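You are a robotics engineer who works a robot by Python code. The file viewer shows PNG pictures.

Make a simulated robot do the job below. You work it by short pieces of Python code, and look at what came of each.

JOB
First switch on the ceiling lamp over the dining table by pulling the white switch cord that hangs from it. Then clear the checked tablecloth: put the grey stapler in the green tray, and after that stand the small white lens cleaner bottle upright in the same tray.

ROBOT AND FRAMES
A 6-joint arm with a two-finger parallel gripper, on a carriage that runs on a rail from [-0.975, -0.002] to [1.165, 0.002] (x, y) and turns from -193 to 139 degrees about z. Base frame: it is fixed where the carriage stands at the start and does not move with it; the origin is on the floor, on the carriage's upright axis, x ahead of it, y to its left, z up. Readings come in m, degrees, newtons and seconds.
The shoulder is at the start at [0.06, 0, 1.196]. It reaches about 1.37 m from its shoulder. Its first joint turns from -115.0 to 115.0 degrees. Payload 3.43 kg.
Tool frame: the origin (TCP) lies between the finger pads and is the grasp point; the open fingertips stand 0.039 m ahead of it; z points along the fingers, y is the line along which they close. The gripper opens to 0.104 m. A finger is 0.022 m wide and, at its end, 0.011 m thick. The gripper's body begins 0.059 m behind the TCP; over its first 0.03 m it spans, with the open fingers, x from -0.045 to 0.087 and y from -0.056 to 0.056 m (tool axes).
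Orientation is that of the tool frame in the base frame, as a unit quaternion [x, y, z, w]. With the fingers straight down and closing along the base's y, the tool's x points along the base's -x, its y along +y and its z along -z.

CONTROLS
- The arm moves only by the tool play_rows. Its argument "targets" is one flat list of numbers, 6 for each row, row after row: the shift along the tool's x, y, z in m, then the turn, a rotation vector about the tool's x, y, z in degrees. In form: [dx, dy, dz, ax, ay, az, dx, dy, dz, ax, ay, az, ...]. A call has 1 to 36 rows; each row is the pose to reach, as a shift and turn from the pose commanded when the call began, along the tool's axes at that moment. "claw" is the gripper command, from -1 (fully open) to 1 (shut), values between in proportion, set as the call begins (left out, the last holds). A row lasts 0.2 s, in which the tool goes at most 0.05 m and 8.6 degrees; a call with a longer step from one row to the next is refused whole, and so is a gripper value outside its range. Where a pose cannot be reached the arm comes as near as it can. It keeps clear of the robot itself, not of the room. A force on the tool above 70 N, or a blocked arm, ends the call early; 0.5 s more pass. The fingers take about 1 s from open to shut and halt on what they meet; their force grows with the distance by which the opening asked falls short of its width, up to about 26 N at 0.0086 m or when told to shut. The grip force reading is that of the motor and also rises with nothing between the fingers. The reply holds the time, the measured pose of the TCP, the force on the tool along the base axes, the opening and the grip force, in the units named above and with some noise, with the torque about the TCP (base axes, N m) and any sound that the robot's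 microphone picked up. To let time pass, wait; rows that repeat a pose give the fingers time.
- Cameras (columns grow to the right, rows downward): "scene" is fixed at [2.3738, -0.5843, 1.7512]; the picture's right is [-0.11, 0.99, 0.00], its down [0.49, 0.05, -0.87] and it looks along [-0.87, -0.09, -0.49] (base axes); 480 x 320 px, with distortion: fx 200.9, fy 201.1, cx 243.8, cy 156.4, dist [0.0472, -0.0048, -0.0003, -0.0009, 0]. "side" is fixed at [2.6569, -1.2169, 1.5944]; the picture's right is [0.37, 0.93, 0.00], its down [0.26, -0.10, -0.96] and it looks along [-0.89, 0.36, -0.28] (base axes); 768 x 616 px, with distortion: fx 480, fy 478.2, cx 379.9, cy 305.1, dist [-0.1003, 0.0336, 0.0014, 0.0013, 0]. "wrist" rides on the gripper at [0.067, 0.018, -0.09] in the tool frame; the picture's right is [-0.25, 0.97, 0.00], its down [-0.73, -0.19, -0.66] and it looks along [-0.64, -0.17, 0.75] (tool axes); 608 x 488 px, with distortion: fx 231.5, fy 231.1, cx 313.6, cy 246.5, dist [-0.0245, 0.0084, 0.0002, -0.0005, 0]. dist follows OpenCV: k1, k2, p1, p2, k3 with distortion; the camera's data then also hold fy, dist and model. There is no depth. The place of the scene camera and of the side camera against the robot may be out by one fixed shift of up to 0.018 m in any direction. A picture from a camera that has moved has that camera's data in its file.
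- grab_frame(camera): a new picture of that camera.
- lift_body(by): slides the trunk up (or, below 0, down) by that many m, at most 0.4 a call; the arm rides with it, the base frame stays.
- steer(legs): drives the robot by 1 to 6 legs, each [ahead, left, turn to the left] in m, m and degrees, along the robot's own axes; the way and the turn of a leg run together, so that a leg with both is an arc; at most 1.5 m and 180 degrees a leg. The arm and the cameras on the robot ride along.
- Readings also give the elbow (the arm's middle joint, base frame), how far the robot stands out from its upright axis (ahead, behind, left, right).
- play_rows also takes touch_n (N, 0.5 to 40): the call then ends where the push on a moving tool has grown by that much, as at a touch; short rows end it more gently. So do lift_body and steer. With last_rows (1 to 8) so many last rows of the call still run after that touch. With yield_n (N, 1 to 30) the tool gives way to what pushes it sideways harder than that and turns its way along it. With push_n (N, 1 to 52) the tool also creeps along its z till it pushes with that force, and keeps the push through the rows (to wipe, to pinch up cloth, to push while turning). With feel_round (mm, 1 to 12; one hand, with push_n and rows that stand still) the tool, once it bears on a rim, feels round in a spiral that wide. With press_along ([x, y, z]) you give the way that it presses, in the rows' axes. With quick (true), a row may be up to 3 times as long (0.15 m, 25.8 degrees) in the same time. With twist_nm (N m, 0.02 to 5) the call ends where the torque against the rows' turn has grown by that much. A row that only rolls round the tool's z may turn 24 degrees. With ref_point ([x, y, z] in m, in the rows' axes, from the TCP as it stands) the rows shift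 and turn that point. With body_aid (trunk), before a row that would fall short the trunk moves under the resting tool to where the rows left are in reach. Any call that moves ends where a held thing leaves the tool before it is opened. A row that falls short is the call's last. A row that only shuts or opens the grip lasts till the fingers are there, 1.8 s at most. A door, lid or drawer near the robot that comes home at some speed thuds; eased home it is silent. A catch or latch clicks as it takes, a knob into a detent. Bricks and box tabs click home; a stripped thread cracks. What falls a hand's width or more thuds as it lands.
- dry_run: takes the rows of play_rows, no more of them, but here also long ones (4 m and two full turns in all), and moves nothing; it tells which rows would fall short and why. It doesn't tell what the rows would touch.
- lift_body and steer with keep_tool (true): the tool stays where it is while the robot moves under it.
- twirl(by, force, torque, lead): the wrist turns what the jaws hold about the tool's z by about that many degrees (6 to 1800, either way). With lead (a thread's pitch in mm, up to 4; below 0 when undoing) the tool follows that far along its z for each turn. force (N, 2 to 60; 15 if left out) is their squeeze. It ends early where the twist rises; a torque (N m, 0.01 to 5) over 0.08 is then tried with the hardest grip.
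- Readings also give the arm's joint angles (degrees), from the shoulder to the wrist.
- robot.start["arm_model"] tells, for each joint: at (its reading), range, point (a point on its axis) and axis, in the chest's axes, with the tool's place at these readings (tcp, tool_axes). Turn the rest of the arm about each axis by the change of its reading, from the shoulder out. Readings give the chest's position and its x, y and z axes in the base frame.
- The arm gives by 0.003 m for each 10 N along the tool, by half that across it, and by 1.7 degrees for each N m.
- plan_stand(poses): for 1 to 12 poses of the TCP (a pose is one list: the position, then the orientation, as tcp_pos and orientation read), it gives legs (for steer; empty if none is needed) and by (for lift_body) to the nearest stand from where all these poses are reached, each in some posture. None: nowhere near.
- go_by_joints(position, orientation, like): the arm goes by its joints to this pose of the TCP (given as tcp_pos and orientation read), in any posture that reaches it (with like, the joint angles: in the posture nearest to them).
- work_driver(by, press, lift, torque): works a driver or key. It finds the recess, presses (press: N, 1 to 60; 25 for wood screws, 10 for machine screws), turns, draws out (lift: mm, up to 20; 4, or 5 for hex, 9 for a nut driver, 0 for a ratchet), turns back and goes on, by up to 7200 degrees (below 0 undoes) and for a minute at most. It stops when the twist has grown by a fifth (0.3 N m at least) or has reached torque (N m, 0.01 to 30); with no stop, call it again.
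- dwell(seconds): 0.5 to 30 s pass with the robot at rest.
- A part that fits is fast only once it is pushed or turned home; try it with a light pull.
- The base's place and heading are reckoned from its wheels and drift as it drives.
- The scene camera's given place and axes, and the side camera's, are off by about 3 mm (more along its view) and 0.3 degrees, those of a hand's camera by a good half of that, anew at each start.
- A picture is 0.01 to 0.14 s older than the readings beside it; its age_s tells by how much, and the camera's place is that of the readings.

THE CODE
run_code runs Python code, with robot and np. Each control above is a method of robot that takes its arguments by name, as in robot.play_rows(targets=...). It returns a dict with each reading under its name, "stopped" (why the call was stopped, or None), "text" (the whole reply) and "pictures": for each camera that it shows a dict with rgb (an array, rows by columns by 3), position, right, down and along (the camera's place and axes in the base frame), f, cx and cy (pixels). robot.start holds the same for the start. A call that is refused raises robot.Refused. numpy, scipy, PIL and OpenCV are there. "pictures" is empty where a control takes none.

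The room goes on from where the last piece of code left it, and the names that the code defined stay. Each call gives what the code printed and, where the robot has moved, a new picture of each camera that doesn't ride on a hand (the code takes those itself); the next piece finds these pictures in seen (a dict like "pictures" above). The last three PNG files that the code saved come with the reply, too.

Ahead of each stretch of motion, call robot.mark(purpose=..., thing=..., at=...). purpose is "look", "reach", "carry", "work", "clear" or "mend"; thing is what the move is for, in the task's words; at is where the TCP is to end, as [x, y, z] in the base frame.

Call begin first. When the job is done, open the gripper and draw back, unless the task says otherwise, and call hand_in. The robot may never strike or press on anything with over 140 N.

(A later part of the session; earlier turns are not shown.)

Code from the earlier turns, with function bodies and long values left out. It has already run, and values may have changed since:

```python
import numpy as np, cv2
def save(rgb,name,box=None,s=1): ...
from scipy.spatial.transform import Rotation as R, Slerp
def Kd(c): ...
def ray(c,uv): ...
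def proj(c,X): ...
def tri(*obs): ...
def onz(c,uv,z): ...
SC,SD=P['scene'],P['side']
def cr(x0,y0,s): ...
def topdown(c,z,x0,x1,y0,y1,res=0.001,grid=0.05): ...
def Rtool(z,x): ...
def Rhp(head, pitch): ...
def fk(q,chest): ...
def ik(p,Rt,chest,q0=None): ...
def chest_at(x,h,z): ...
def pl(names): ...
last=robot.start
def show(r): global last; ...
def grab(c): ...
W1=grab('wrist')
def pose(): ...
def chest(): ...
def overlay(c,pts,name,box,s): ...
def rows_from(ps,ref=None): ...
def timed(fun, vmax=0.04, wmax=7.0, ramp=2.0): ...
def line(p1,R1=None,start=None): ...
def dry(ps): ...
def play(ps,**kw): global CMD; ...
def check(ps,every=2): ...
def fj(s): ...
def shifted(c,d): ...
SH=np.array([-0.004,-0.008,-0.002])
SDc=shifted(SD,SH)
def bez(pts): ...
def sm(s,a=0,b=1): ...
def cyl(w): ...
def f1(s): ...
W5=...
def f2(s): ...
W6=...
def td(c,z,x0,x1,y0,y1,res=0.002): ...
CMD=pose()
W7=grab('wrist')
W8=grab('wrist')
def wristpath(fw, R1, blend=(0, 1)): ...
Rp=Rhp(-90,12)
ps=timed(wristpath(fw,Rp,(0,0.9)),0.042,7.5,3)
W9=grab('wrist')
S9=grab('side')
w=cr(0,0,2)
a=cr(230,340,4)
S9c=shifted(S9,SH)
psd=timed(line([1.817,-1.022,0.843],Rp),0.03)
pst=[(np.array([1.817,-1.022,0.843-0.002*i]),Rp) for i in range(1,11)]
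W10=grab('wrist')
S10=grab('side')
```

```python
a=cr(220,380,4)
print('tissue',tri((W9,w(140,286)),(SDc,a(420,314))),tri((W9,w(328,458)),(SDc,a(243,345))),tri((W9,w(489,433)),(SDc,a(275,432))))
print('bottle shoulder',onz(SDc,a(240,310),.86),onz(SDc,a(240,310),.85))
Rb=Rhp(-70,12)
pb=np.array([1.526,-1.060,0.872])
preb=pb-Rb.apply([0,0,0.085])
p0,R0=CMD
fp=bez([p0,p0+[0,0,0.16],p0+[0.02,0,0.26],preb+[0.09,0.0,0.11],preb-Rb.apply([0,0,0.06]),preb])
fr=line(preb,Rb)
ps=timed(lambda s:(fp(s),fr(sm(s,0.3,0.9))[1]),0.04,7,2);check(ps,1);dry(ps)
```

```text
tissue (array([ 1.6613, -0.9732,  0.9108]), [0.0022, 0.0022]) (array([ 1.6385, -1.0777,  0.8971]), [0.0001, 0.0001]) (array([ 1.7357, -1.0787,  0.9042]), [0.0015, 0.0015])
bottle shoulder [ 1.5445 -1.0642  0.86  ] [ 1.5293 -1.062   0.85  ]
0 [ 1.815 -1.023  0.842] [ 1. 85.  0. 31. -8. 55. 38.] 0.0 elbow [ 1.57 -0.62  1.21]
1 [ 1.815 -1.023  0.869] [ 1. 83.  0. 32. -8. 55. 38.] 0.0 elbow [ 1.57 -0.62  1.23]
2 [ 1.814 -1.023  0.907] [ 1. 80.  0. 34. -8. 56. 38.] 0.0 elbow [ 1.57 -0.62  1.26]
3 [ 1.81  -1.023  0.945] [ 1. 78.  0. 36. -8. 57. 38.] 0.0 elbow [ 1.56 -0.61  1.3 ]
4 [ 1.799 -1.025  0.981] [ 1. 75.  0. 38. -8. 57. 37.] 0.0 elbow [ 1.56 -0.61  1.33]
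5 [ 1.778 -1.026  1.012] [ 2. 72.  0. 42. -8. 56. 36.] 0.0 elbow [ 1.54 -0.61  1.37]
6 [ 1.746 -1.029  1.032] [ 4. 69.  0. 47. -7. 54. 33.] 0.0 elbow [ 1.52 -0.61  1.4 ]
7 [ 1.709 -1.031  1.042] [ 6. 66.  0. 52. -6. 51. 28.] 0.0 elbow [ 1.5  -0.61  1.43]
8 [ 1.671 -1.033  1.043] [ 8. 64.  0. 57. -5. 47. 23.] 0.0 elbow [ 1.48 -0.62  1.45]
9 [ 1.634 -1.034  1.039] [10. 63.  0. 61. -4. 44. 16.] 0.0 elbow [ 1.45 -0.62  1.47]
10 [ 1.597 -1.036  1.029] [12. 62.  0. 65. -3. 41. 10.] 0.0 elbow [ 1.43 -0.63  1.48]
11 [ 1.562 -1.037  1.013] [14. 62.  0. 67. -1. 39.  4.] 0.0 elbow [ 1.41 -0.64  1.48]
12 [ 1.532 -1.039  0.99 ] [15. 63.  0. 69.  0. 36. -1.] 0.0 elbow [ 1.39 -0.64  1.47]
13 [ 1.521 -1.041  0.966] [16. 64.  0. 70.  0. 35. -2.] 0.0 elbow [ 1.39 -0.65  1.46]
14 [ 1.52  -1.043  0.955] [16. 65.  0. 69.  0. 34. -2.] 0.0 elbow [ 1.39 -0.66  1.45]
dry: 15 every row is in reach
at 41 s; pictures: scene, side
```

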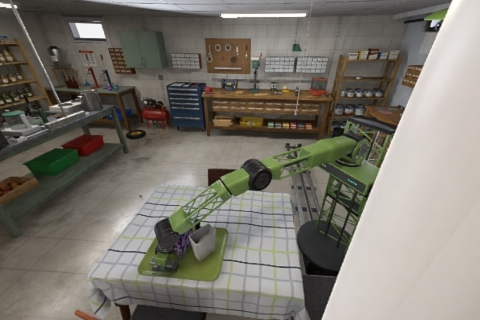

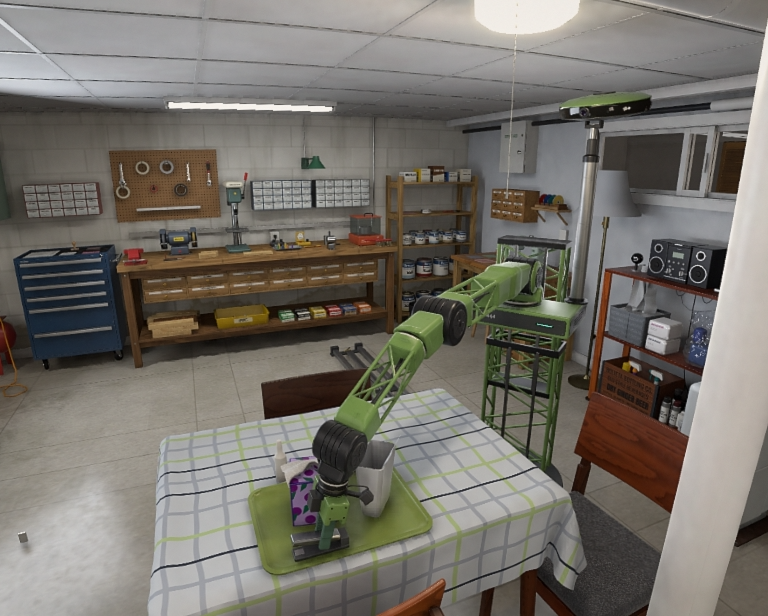

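```python
robot.mark(purpose='clear',thing='grey stapler',at=[1.815,-1.023,0.90])
play([CMD],claw=0.18)
if last['gripper_width']>0.038:
    robot.mark(purpose='reach',thing='small white lens cleaner bottle',at=[1.526,-1.058,0.86])
    play(ps)
W11=grab('wrist');save(W11['rgb'],'w.png',s=2)
S11=grab('side');save(S11['rgb'],'s1.png',(220,360,460,590),4)
```

```text
time_s: 41.9
tcp_pos: [1.8162, -1.0203, 0.8296]
orientation: [0.704, 0.703, -0.074, 0.073]
contact_force: [1.2, 0.3, -0.5]
mean force: [-0.23, 0.16, -0.03]
torque: [0.0, 0.02, 0.02]
gripper_width: 0.0434
grip_force: 0.0
joint angles: [0.5, 85.8, 0.0, 30.2, -8.4, 54.4, 38.7]
elbow: [1.5744, -0.6212, 1.1995]
joints allow a turn about the tool's z of: [130.0, -210.0]
trunk travel left (down, up): [-0.811, 0.179]
robot x, y, heading: [1.1501, 0.0049, -55.2]
stands out: [1.263, 1.45, 0.384, 2.012]
chest position: [1.1481, 0.0024, 1.1952]
chest axes: [[0.5707, -0.8211, -0.0001], [0.8211, 0.5707, 0.0], [0.0, 0.0, 1.0]]
err [ 0.0017  0.0025 -0.0009] [0. 0. 0.]
time_s: 45.4
tcp_pos: [1.5209, -1.0414, 0.9531]
orientation: [0.571, 0.814, -0.061, 0.088]
contact_force: [-0.4, 0.2, -1.3]
torque: [0.01, 0.01, 0.02]
gripper_width: 0.0434
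grip_force: 0.1
joint angles: [16.0, 64.5, 0.0, 69.6, 0.4, 33.7, -1.4]
elbow: [1.3869, -0.6518, 1.4485]
joints allow a turn about the tool's z of: [170.0, -170.0]
trunk travel left (down, up): [-0.811, 0.179]
robot x, y, heading: [1.1501, 0.0049, -55.2]
stands out: [1.103, 1.45, 0.384, 2.012]
chest position: [1.1481, 0.0026, 1.1952]
chest axes: [[0.5707, -0.8211, 0.0001], [0.8211, 0.5707, 0.0], [0.0, 0.0001, 1.0]]
err [ 0.0009  0.002  -0.002 ] [-0.25 -0.16 -0.09]
at 45 s; pictures: scene, side, w.png, s1.png
```

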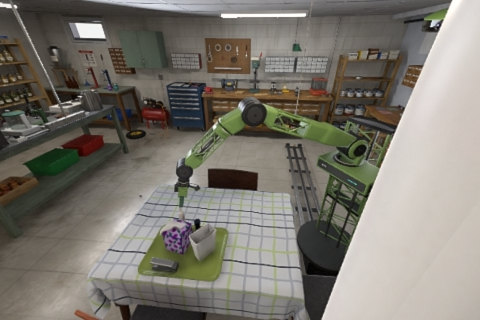

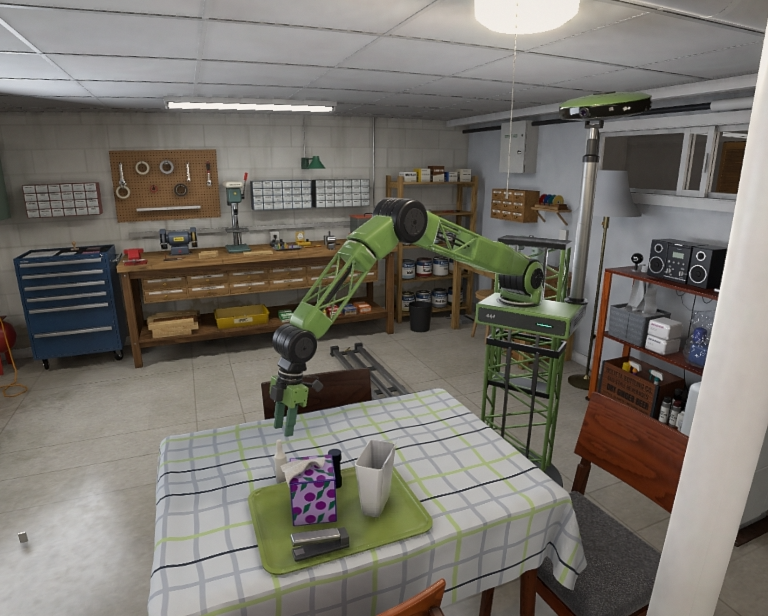

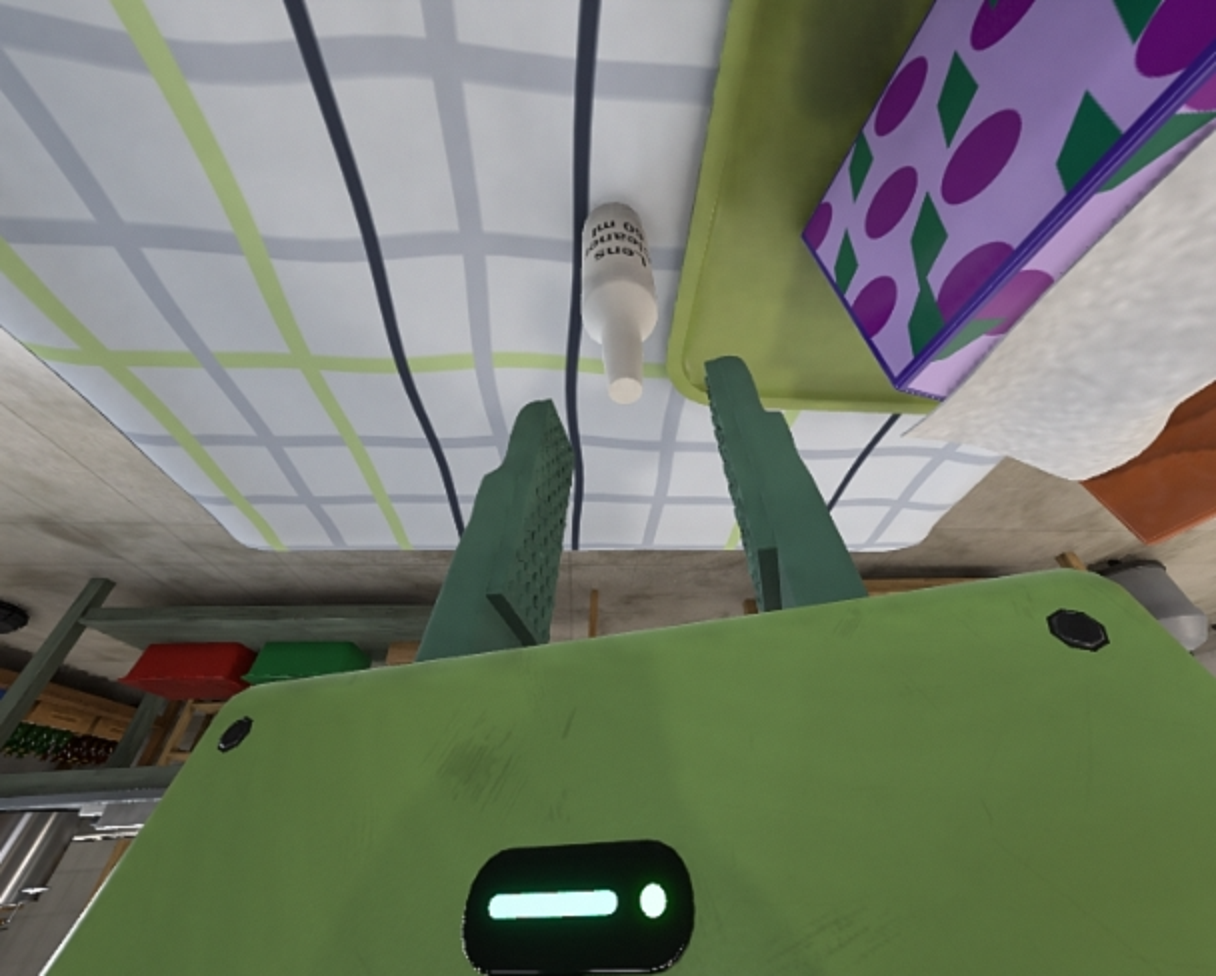

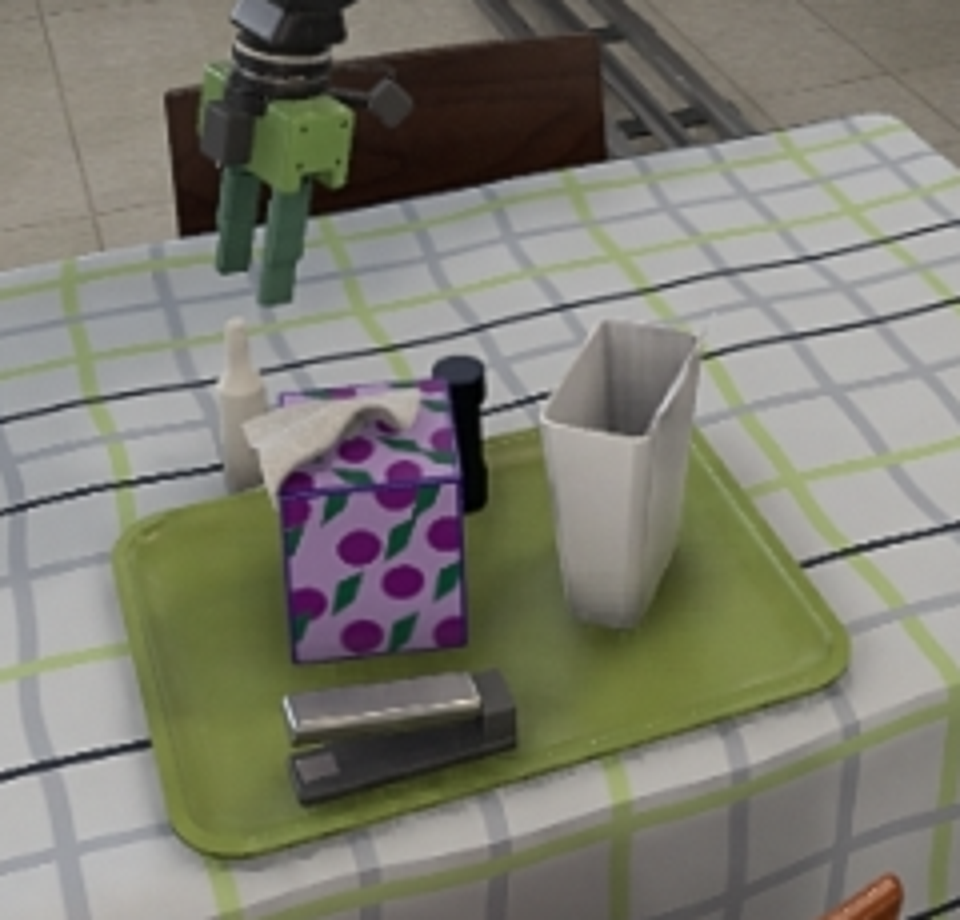

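```python
X,e=tri((W11,w(625,390)),(W9,w(135,486)));print(X,e)
print(onz(W11,w(625,390),.898),onz(W11,w(582,312),.848),onz(W11,w(658,305),.848),onz(W11,w(612,202),.778))
th=np.linspace(0,2*np.pi,24)
pts=[[X[0]+r*np.cos(t),X[1]+r*np.sin(t),z] for r,z in [(.015,.778),(.015,.848),(.0055,X[2])] for t in th]
overlay(W11,pts,'w.png',(260,85,370,215),8)
```

```text
[ 1.5252 -1.0626  0.8996] [0.0003, 0.0003]
[ 1.5254 -1.0635  0.898 ] [ 1.5097 -1.0643  0.848 ] [ 1.5413 -1.0591  0.848 ] [ 1.5233 -1.0469  0.778 ]
at 45 s; pictures: w.png
```

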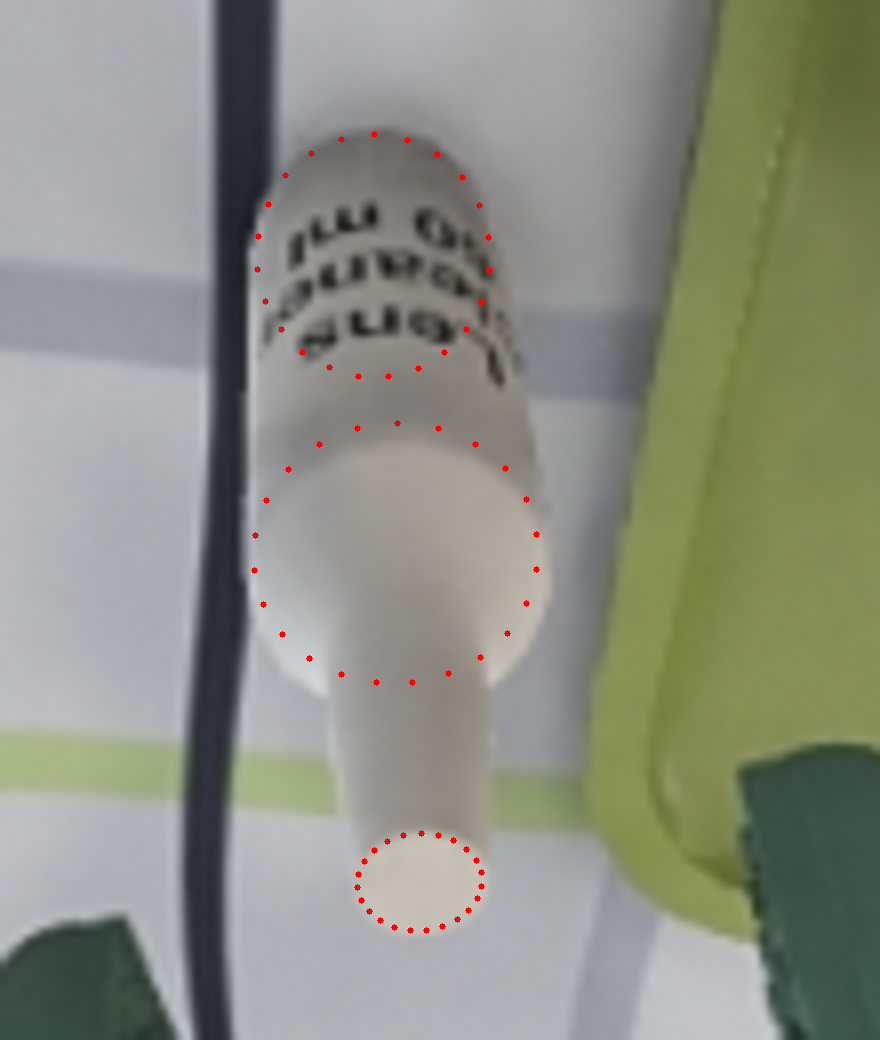

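```python
p,Rt=pose()
def toolcam(dy): 
    c=dict(W11);c['position']=Rt.inv().apply(W11['position']-p)-np.array([0,dy,0])
    for k in('right','down','along'):c[k]=Rt.inv().apply(W11[k])
    return c
for sy,u,v in [(-1,(466,403),(552,400)),(-1,(494,455),(572,447)),(-1,(383,571),(501,593)),(-1,(434,625),(538,645)),(1,(805,321),(705,363)),(1,(922,470),(759,550)),(1,(907,549),(765,610))]:
    print(tri((toolcam(sy*.052),w(*u)),(toolcam(sy*.0217),w(*v))))
```

```text
(array([ 0.003 , -0.0028,  0.0444]), [0.0029, 0.0029])
(array([-0.0199, -0.0042,  0.0476]), [0.0017, 0.0017])
(array([ 0.0032, -0.0022, -0.0304]), [0.0046, 0.0046])
(array([-0.0197, -0.0038, -0.0288]), [0.0044, 0.0044])
(array([0.0057, 0.0027, 0.0387]), [0.0025, 0.0025])
(array([ 0.0084,  0.002 , -0.0351]), [0.0043, 0.0043])
(array([-0.0116,  0.0023, -0.0341]), [0.0037, 0.0037])
at 45 s; pictures: none, as the robot has not moved
```

```python
CMD=pose()
pb=np.array([1.5252,-1.0626,0.842])-Rb.apply([0,0,0.0095])
robot.mark(purpose='reach',thing='small white lens cleaner bottle',at=[float(x) for x in pb])
play(timed(line(pb,Rb),0.022),claw=-0.15)
W12=grab('wrist');save(W12['rgb'],'w.png',(200,100,440,340),4)
p,Rt=pose()
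if not last['stopped'] and np.linalg.norm(p-pb)<0.004:
    play([CMD],claw=0.6)
W13=grab('wrist');save(W13['rgb'],'w2.png',(200,100,440,340),4)
S13=grab('side');save(S13['rgb'],'s1.png',(240,390,350,500),8)
```

```text
time_s: 47.1
tcp_pos: [1.5247, -1.063, 0.8511]
orientation: [0.572, 0.814, -0.058, 0.083]
contact_force: [0.4, -0.5, -0.5]
torque: [0.0, -0.01, 0.02]
gripper_width: 0.0601
grip_force: 0.0
joint angles: [16.3, 72.7, 0.0, 62.7, 0.7, 33.1, -1.9]
elbow: [1.3958, -0.6866, 1.356]
joints allow a turn about the tool's z of: [170.0, -170.0]
trunk travel left (down, up): [-0.811, 0.179]
robot x, y, heading: [1.1501, 0.0049, -55.2]
stands out: [1.123, 1.45, 0.384, 2.012]
chest position: [1.1481, 0.0024, 1.1952]
chest axes: [[0.5708, -0.8211, -0.0001], [0.8211, 0.5708, 0.0], [0.0, -0.0001, 1.0]]
err [ 0.0002 -0.0023 -0.0002] [ 0.36  0.1  -0.19]
time_s: 47.9
tcp_pos: [1.5244, -1.063, 0.8512]
orientation: [0.569, 0.816, -0.057, 0.083]
contact_force: [0.4, 0.8, -0.3]
mean force: [0.33, 0.33, 0.02]
torque: [0.01, 0.0, -0.01]
gripper_width: 0.032
grip_force: 24.4
joint angles: [16.3, 72.7, 0.0, 62.7, 0.9, 33.1, -2.6]
elbow: [1.3935, -0.6846, 1.358]
joints allow a turn about the tool's z of: [170.0, -170.0]
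trunk travel left (down, up): [-0.811, 0.179]
robot x, y, heading: [1.1501, 0.0049, -55.2]
stands out: [1.123, 1.45, 0.384, 2.012]
chest position: [1.1481, 0.0025, 1.1952]
chest axes: [[0.5707, -0.8211, 0.0], [0.8211, 0.5707, 0.0], [0.0, 0.0, 1.0]]
err [-0.0001 -0.0023 -0.0001] [0.44 0.07 0.23]
at 48 s; pictures: scene, side, w.png, w2.png, s1.png
```

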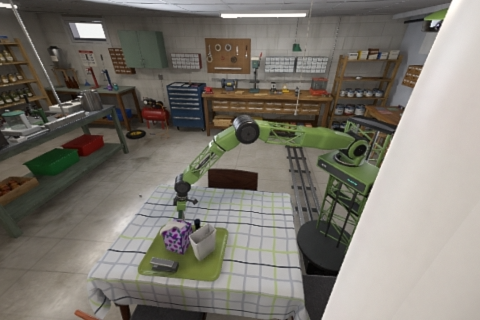

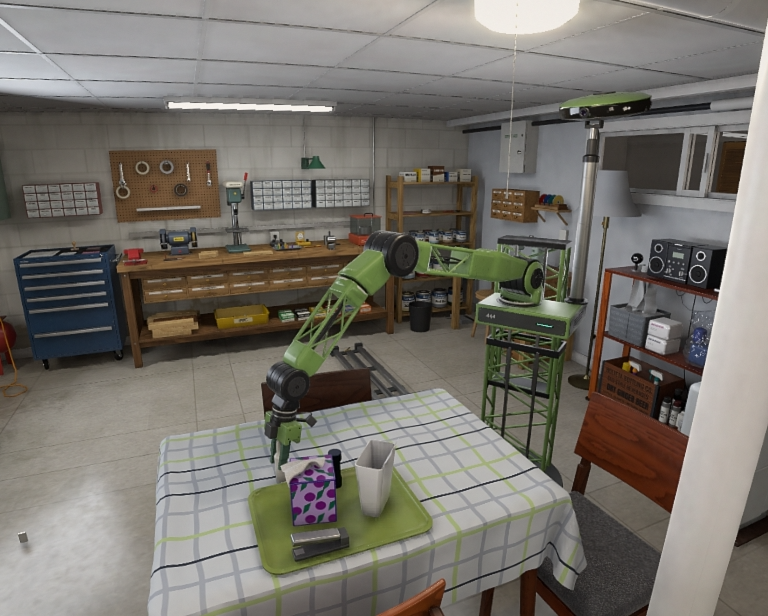

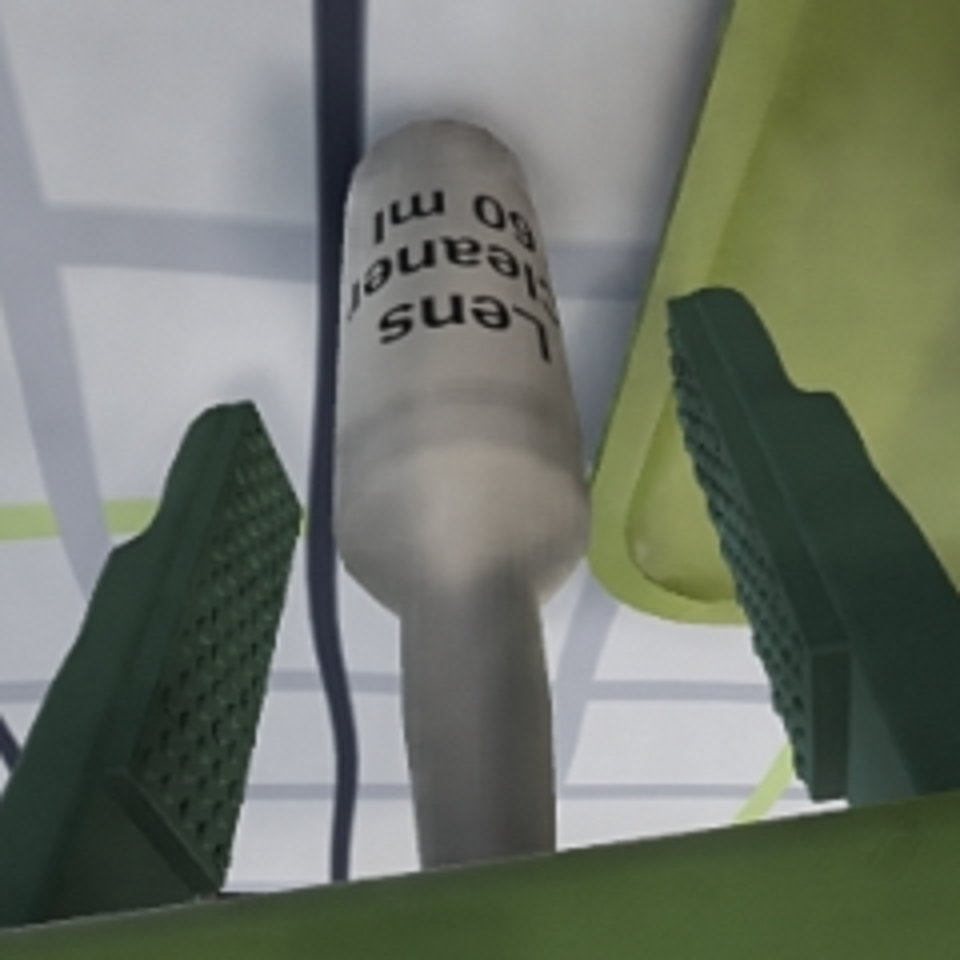

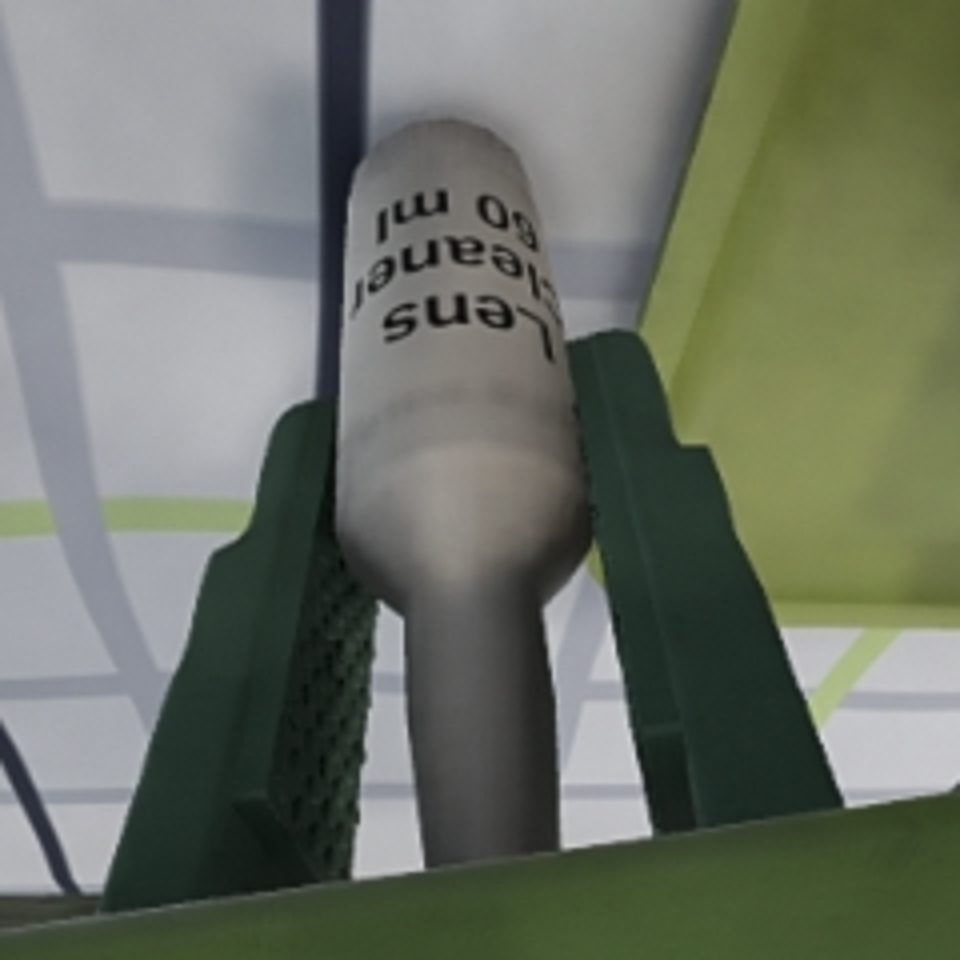

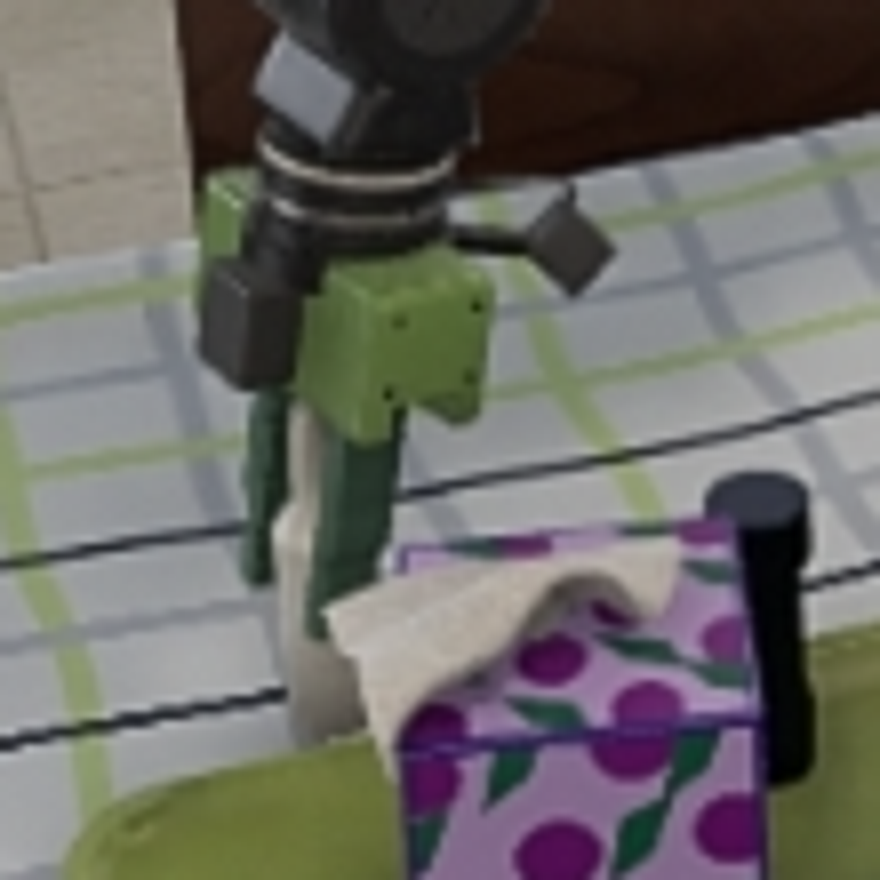

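```python
print('rim',onz(W11,w(733,0),.793),onz(W11,w(675,305),.793),'rim +y',onz(W7,w(280,682),.793),onz(W8,w(330,615),.793))
print('carton top',tri((W6,w(57,786)),(W5,cr(250,125,7)(705,748))),tri((W8,w(22,826)),(W5,cr(250,125,7)(638,618)),(SDc,a(605,240))),onz(W5,cr(250,125,7)(638,618),.934),onz(W5,cr(250,125,7)(815,575),.934))
CMD=pose();p0,R0=CMD;BZ=p0[2]
pe=np.array([1.617,-0.821,0.868])
fp=bez([p0,p0+[0,0,0.085],[1.50,-0.92,0.925],[1.52,-0.80,0.915],pe+[0,0,0.06],pe])
ps=timed(lambda s:(fp(s),R.from_euler('z',28*sm(s,.15,.85),degrees=True)*R0),0.028,6,2);check(ps,1);dry(ps)
print([round(float(np.hypot(p[0]-1.607,p[1]+0.934)),3) for p,r in ps])
```

```text
rim [ 1.5608 -0.973   0.793 ] [ 1.5605 -1.0904  0.793 ] rim +y [ 1.6961 -0.7374  0.793 ] [ 1.717  -0.7398  0.793 ]
carton top (array([ 1.7591, -0.9485,  0.9191]), [0.0028, 0.0028]) (array([ 1.6659, -0.8491,  0.9349]), [0.0067, 0.0043, 0.0029]) [ 1.6621 -0.8509  0.934 ] [ 1.7007 -0.7997  0.934 ]
0 [ 1.524 -1.062  0.859] [16. 72.  0. 63.  1. 33. -2.] 0.0 elbow [ 1.4  -0.68  1.36]
1 [ 1.523 -1.056  0.877] [16. 71.  0. 65.  1. 33. -2.] 0.0 elbow [ 1.39 -0.68  1.38]
2 [ 1.521 -1.038  0.896] [16. 68.  0. 69.  1. 31. -2.] 0.0 elbow [ 1.39 -0.67  1.41]
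3 [ 1.52  -1.013  0.907] [16. 66.  0. 74.  1. 29. -2.] 0.0 elbow [ 1.39 -0.66  1.44]
4 [ 1.519 -0.987  0.913] [15. 64.  0. 79.  2. 26. -4.] 0.0 elbow [ 1.4  -0.65  1.46]
5 [ 1.52  -0.961  0.917] [15. 62.  0. 83.  3. 23. -7.] 0.0 elbow [ 1.4  -0.64  1.48]
6 [ 1.523 -0.934  0.919] [ 14.  61.   0.  87.   4.  21. -11.] 0.0 elbow [ 1.4  -0.63  1.49]
7 [ 1.528 -0.908  0.92 ] [ 13.  59.   0.  91.   7.  18. -16.] 0.0 elbow [ 1.41 -0.62  1.51]
8 [ 1.536 -0.883  0.92 ] [ 13.  58.   0.  94.  10.  16. -22.] 0.0 elbow [ 1.41 -0.61  1.52]
9 [ 1.548 -0.859  0.918] [ 11.  58.   0.  97.  13.  15. -29.] 0.0 elbow [ 1.42 -0.61  1.52]
10 [ 1.565 -0.838  0.915] [ 10.  58.   0.  98.  16.  14. -35.] 0.0 elbow [ 1.44 -0.6   1.53]
11 [ 1.587 -0.825  0.907] [  8.  58.   0.  98.  18.  13. -39.] 0.0 elbow [ 1.45 -0.59  1.52]
12 [ 1.608 -0.82   0.893] [  7.  59.   0.  97.  18.  13. -38.] 0.0 elbow [ 1.47 -0.59  1.51]
13 [ 1.616 -0.821  0.876] [  6.  61.   0.  96.  18.  13. -37.] 0.0 elbow [ 1.48 -0.6   1.49]
14 [ 1.617 -0.821  0.868] [  6.  61.   0.  96.  19.  12. -38.] 0.0 elbow [ 1.48 -0.6   1.49]
dry: 15 every row is in reach
[0.153, 0.148, 0.135, 0.118, 0.103, 0.091, 0.084, 0.083, 0.088, 0.096, 0.105, 0.111, 0.114, 0.114, 0.113]
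at 48 s; pictures: scene, side
```

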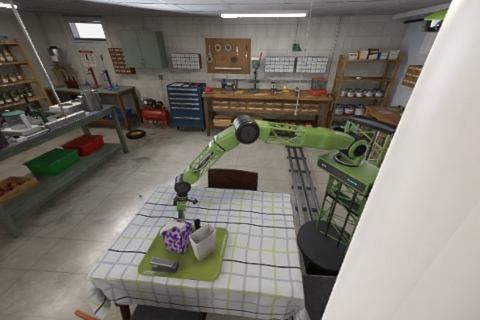

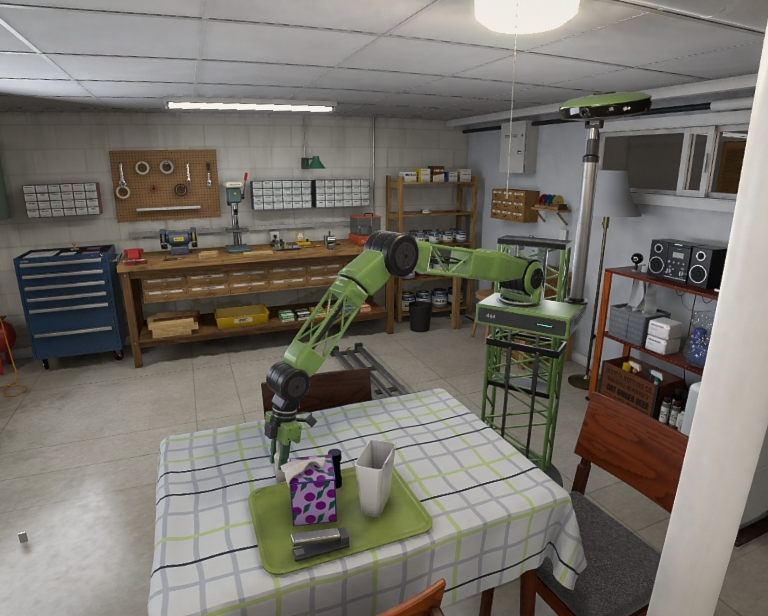

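```python
pe=np.array([1.614,-0.820,0.868])
fp=bez([p0,p0+[0,0,0.085],[1.50,-0.92,0.925],[1.52,-0.80,0.915],pe+[0,0,0.06],pe])
ps=timed(lambda s:(fp(s),R.from_euler('z',28*sm(s,.15,.85),degrees=True)*R0),0.028,6,2)
robot.mark(purpose='carry',thing='small white lens cleaner bottle',at=[1.614,-0.820,0.855])
play(ps)
W14=grab('wrist');save(W14['rgb'],'w.png',s=2)
save(topdown(W14,0.782,1.52,1.72,-0.96,-0.72,0.0003,0.02),'t1.png')
```

```text
time_s: 51.3
tcp_pos: [1.6145, -0.8195, 0.8692]
orientation: [0.354, 0.93, -0.036, 0.095]
contact_force: [0.1, -0.6, -1.0]
torque: [0.0, -0.02, 0.01]
gripper_width: 0.032
grip_force: 24.6
joint angles: [6.6, 61.2, 0.0, 96.5, 19.8, 12.0, -39.0]
elbow: [1.4807, -0.5975, 1.4879]
joints allow a turn about the tool's z of: [210.0, -130.0]
trunk travel left (down, up): [-0.811, 0.179]
robot x, y, heading: [1.1501, 0.0049, -55.2]
stands out: [0.975, 1.45, 0.385, 2.012]
chest position: [1.1482, 0.0024, 1.1952]
chest axes: [[0.5707, -0.8211, -0.0001], [0.8211, 0.5707, -0.0001], [0.0001, -0.0001, 1.0]]
err [0.0005 0.0005 0.0012] [-0.11 -0.03  0.09]
at 51 s; pictures: scene, side, w.png, t1.png
```

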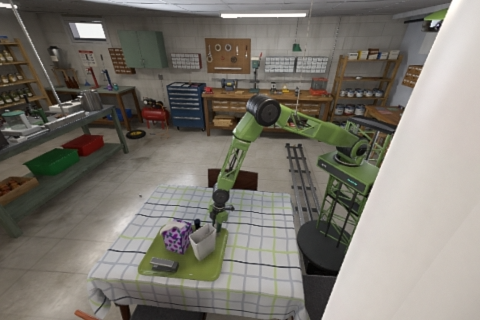

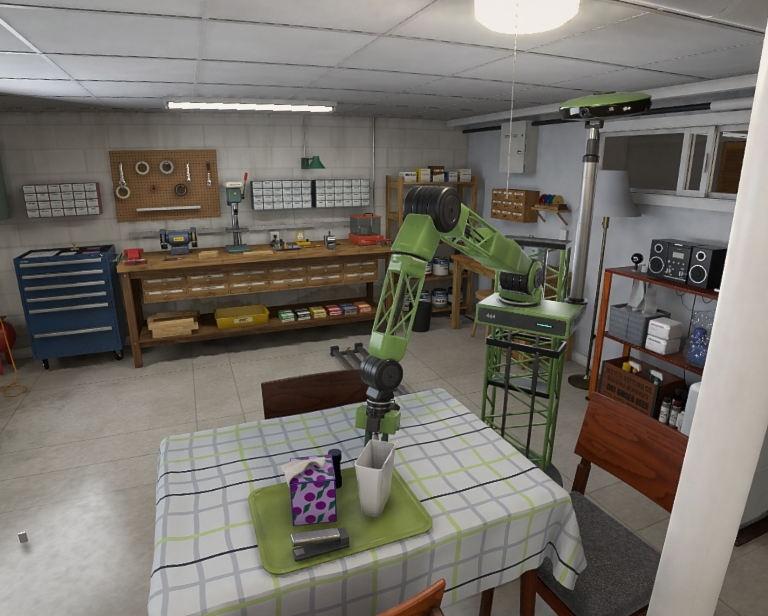

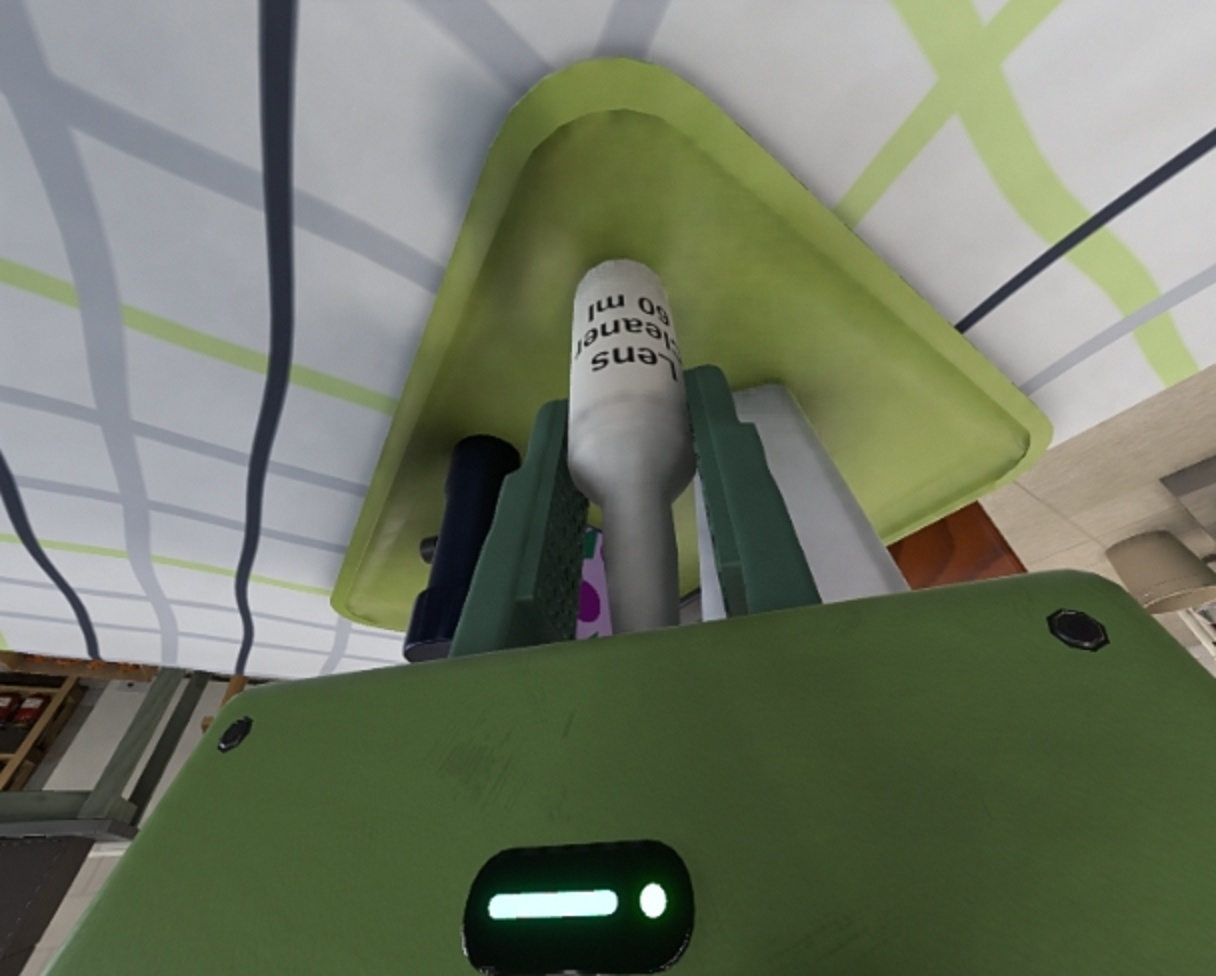

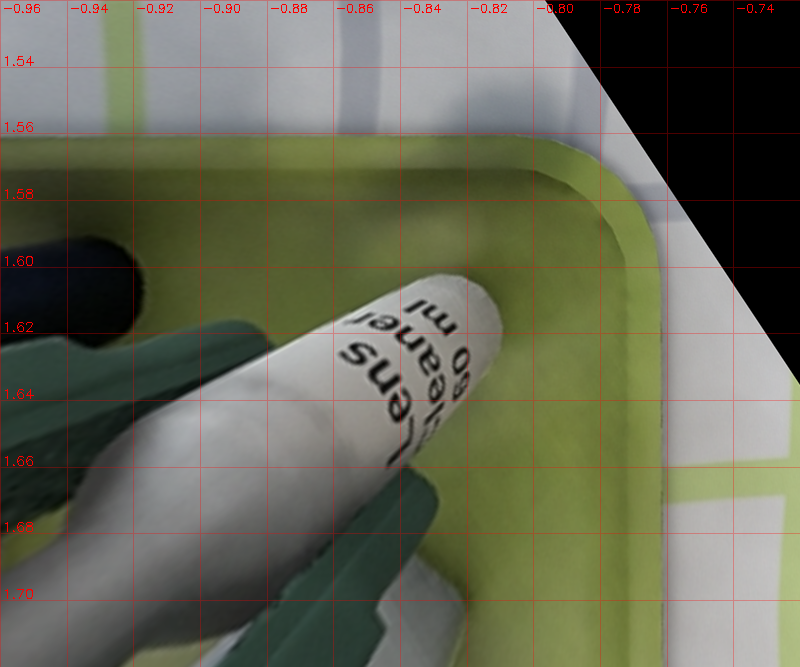

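```python
robot.mark(purpose='carry',thing='small white lens cleaner bottle',at=[1.614,-0.820,0.855])
dz=np.cumsum([.003,.003,.002,.002,.0015,.0015,.001,.001,.001,.001,.001,.001])
play([(CMD[0]-[0,0,d],CMD[1]) for d in dz],touch_n=2.5)
W15=grab('wrist');save(W15['rgb'],'w.png',(200,100,440,340),4)
```

```text
time_s: 53.5
tcp_pos: [1.6141, -0.8194, 0.8562]
orientation: [0.356, 0.929, -0.036, 0.096]
contact_force: [0.1, 0.4, 1.0]
torque: [-0.01, 0.02, -0.01]
gripper_width: 0.032
grip_force: 24.7
joint angles: [6.6, 62.2, 0.0, 96.3, 21.1, 11.3, -40.3]
elbow: [1.4831, -0.6039, 1.4786]
joints allow a turn about the tool's z of: [210.0, -130.0]
trunk travel left (down, up): [-0.811, 0.179]
robot x, y, heading: [1.1501, 0.0049, -55.2]
stands out: [0.974, 1.45, 0.384, 2.012]
chest position: [1.1481, 0.0025, 1.1952]
chest axes: [[0.5707, -0.8211, 0.0], [0.8211, 0.5707, 0.0], [0.0, 0.0, 1.0]]
stopped in row 9: the force on the tool changed by as much as was asked; the commanded pose now lies on the row's line, as far along as the tool got
STOPPED stopped in row 9: the force on the tool changed by as much as was asked; the commanded pose now lies on the row's line, as far along as the tool got
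at 54 s; pictures: scene, side, w.png
```

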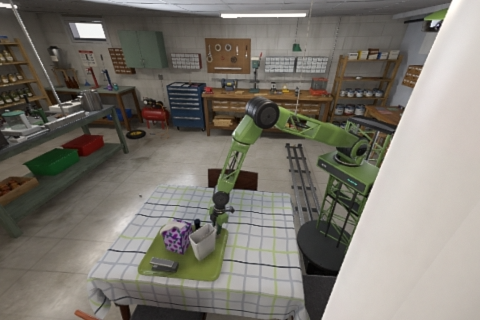

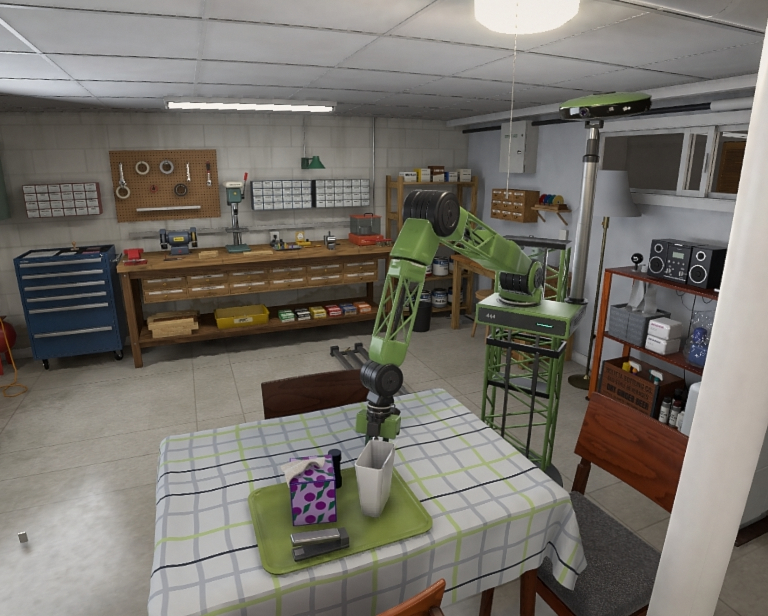

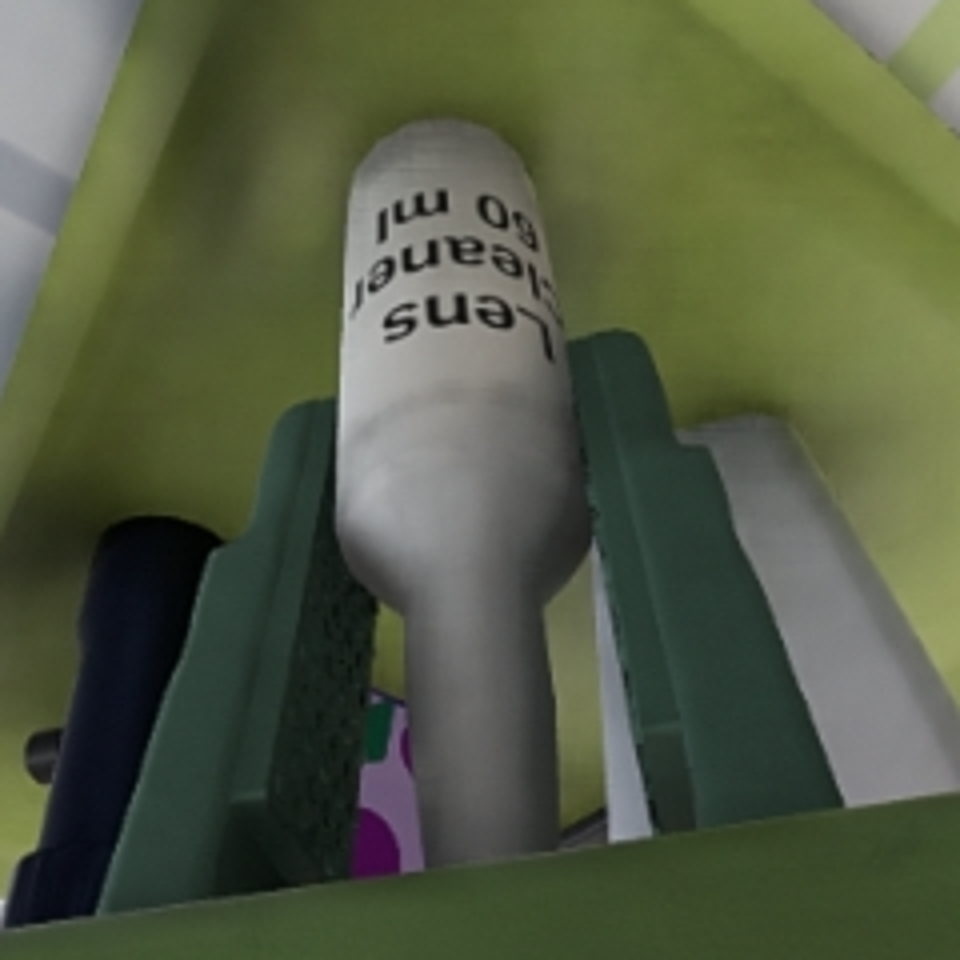

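```python
pr=CMD[0]-CMD[1].apply([0,0,0.17])
robot.mark(purpose='clear',thing='small white lens cleaner bottle',at=[float(x) for x in pr])
play([CMD],claw=-0.12)
if last['gripper_width']>0.05:
    play(timed(line(pr),0.03),claw=-1.0)
W16=grab('wrist');save(W16['rgb'],'w.png',s=2)
S16=grab('side');C16=grab('scene')
save(np.hstack([SD['rgb'][400:590,230:450],S16['rgb'][400:590,230:450]]),'s1.png',None,3)
save(np.hstack([SC['rgb'][190:290,130:240],C16['rgb'][190:290,130:240]]),'s2.png',None,6)
```

```text
time_s: 54.5
tcp_pos: [1.6141, -0.8194, 0.8562]
orientation: [0.354, 0.93, -0.035, 0.095]
contact_force: [0.5, -0.1, 0.5]
mean force: [-0.06, 0.02, 0.43]
torque: [0.0, -0.01, 0.04]
gripper_width: 0.0574
grip_force: 0.0
joint angles: [6.6, 62.2, 0.0, 96.3, 21.1, 11.3, -40.3]
elbow: [1.4831, -0.6039, 1.4786]
joints allow a turn about the tool's z of: [210.0, -130.0]
trunk travel left (down, up): [-0.811, 0.179]
robot x, y, heading: [1.1501, 0.0049, -55.2]
stands out: [0.974, 1.45, 0.384, 2.012]
chest position: [1.1481, 0.0025, 1.1952]
chest axes: [[0.5707, -0.8211, 0.0], [0.8211, 0.5707, 0.0], [0.0, 0.0, 1.0]]
err [0. 0. 0.] [0.13 0.08 0.26]
time_s: 56.5
tcp_pos: [1.588, -0.7966, 1.0219]
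orientation: [0.356, 0.929, -0.036, 0.095]
contact_force: [0.5, -0.3, -0.4]
torque: [0.02, 0.01, 0.02]
gripper_width: 0.1035
grip_force: 0.0
joint angles: [7.4, 49.0, 0.0, 102.5, 13.7, 18.1, -33.4]
elbow: [1.4346, -0.5342, 1.6134]
joints allow a turn about the tool's z of: [200.0, -140.0]
trunk travel left (down, up): [-0.811, 0.179]
robot x, y, heading: [1.1501, 0.0049, -55.2]
stands out: [0.941, 1.45, 0.384, 2.012]
chest position: [1.1482, 0.0024, 1.1952]
chest axes: [[0.5707, -0.8211, -0.0001], [0.8211, 0.5707, 0.0], [0.0001, 0.0, 1.0]]
err [-0.0001 -0.0002 -0.0007] [ 0.04  0.11 -0.  ]
at 56 s; pictures: scene, side, w.png, s1.png, s2.png
```

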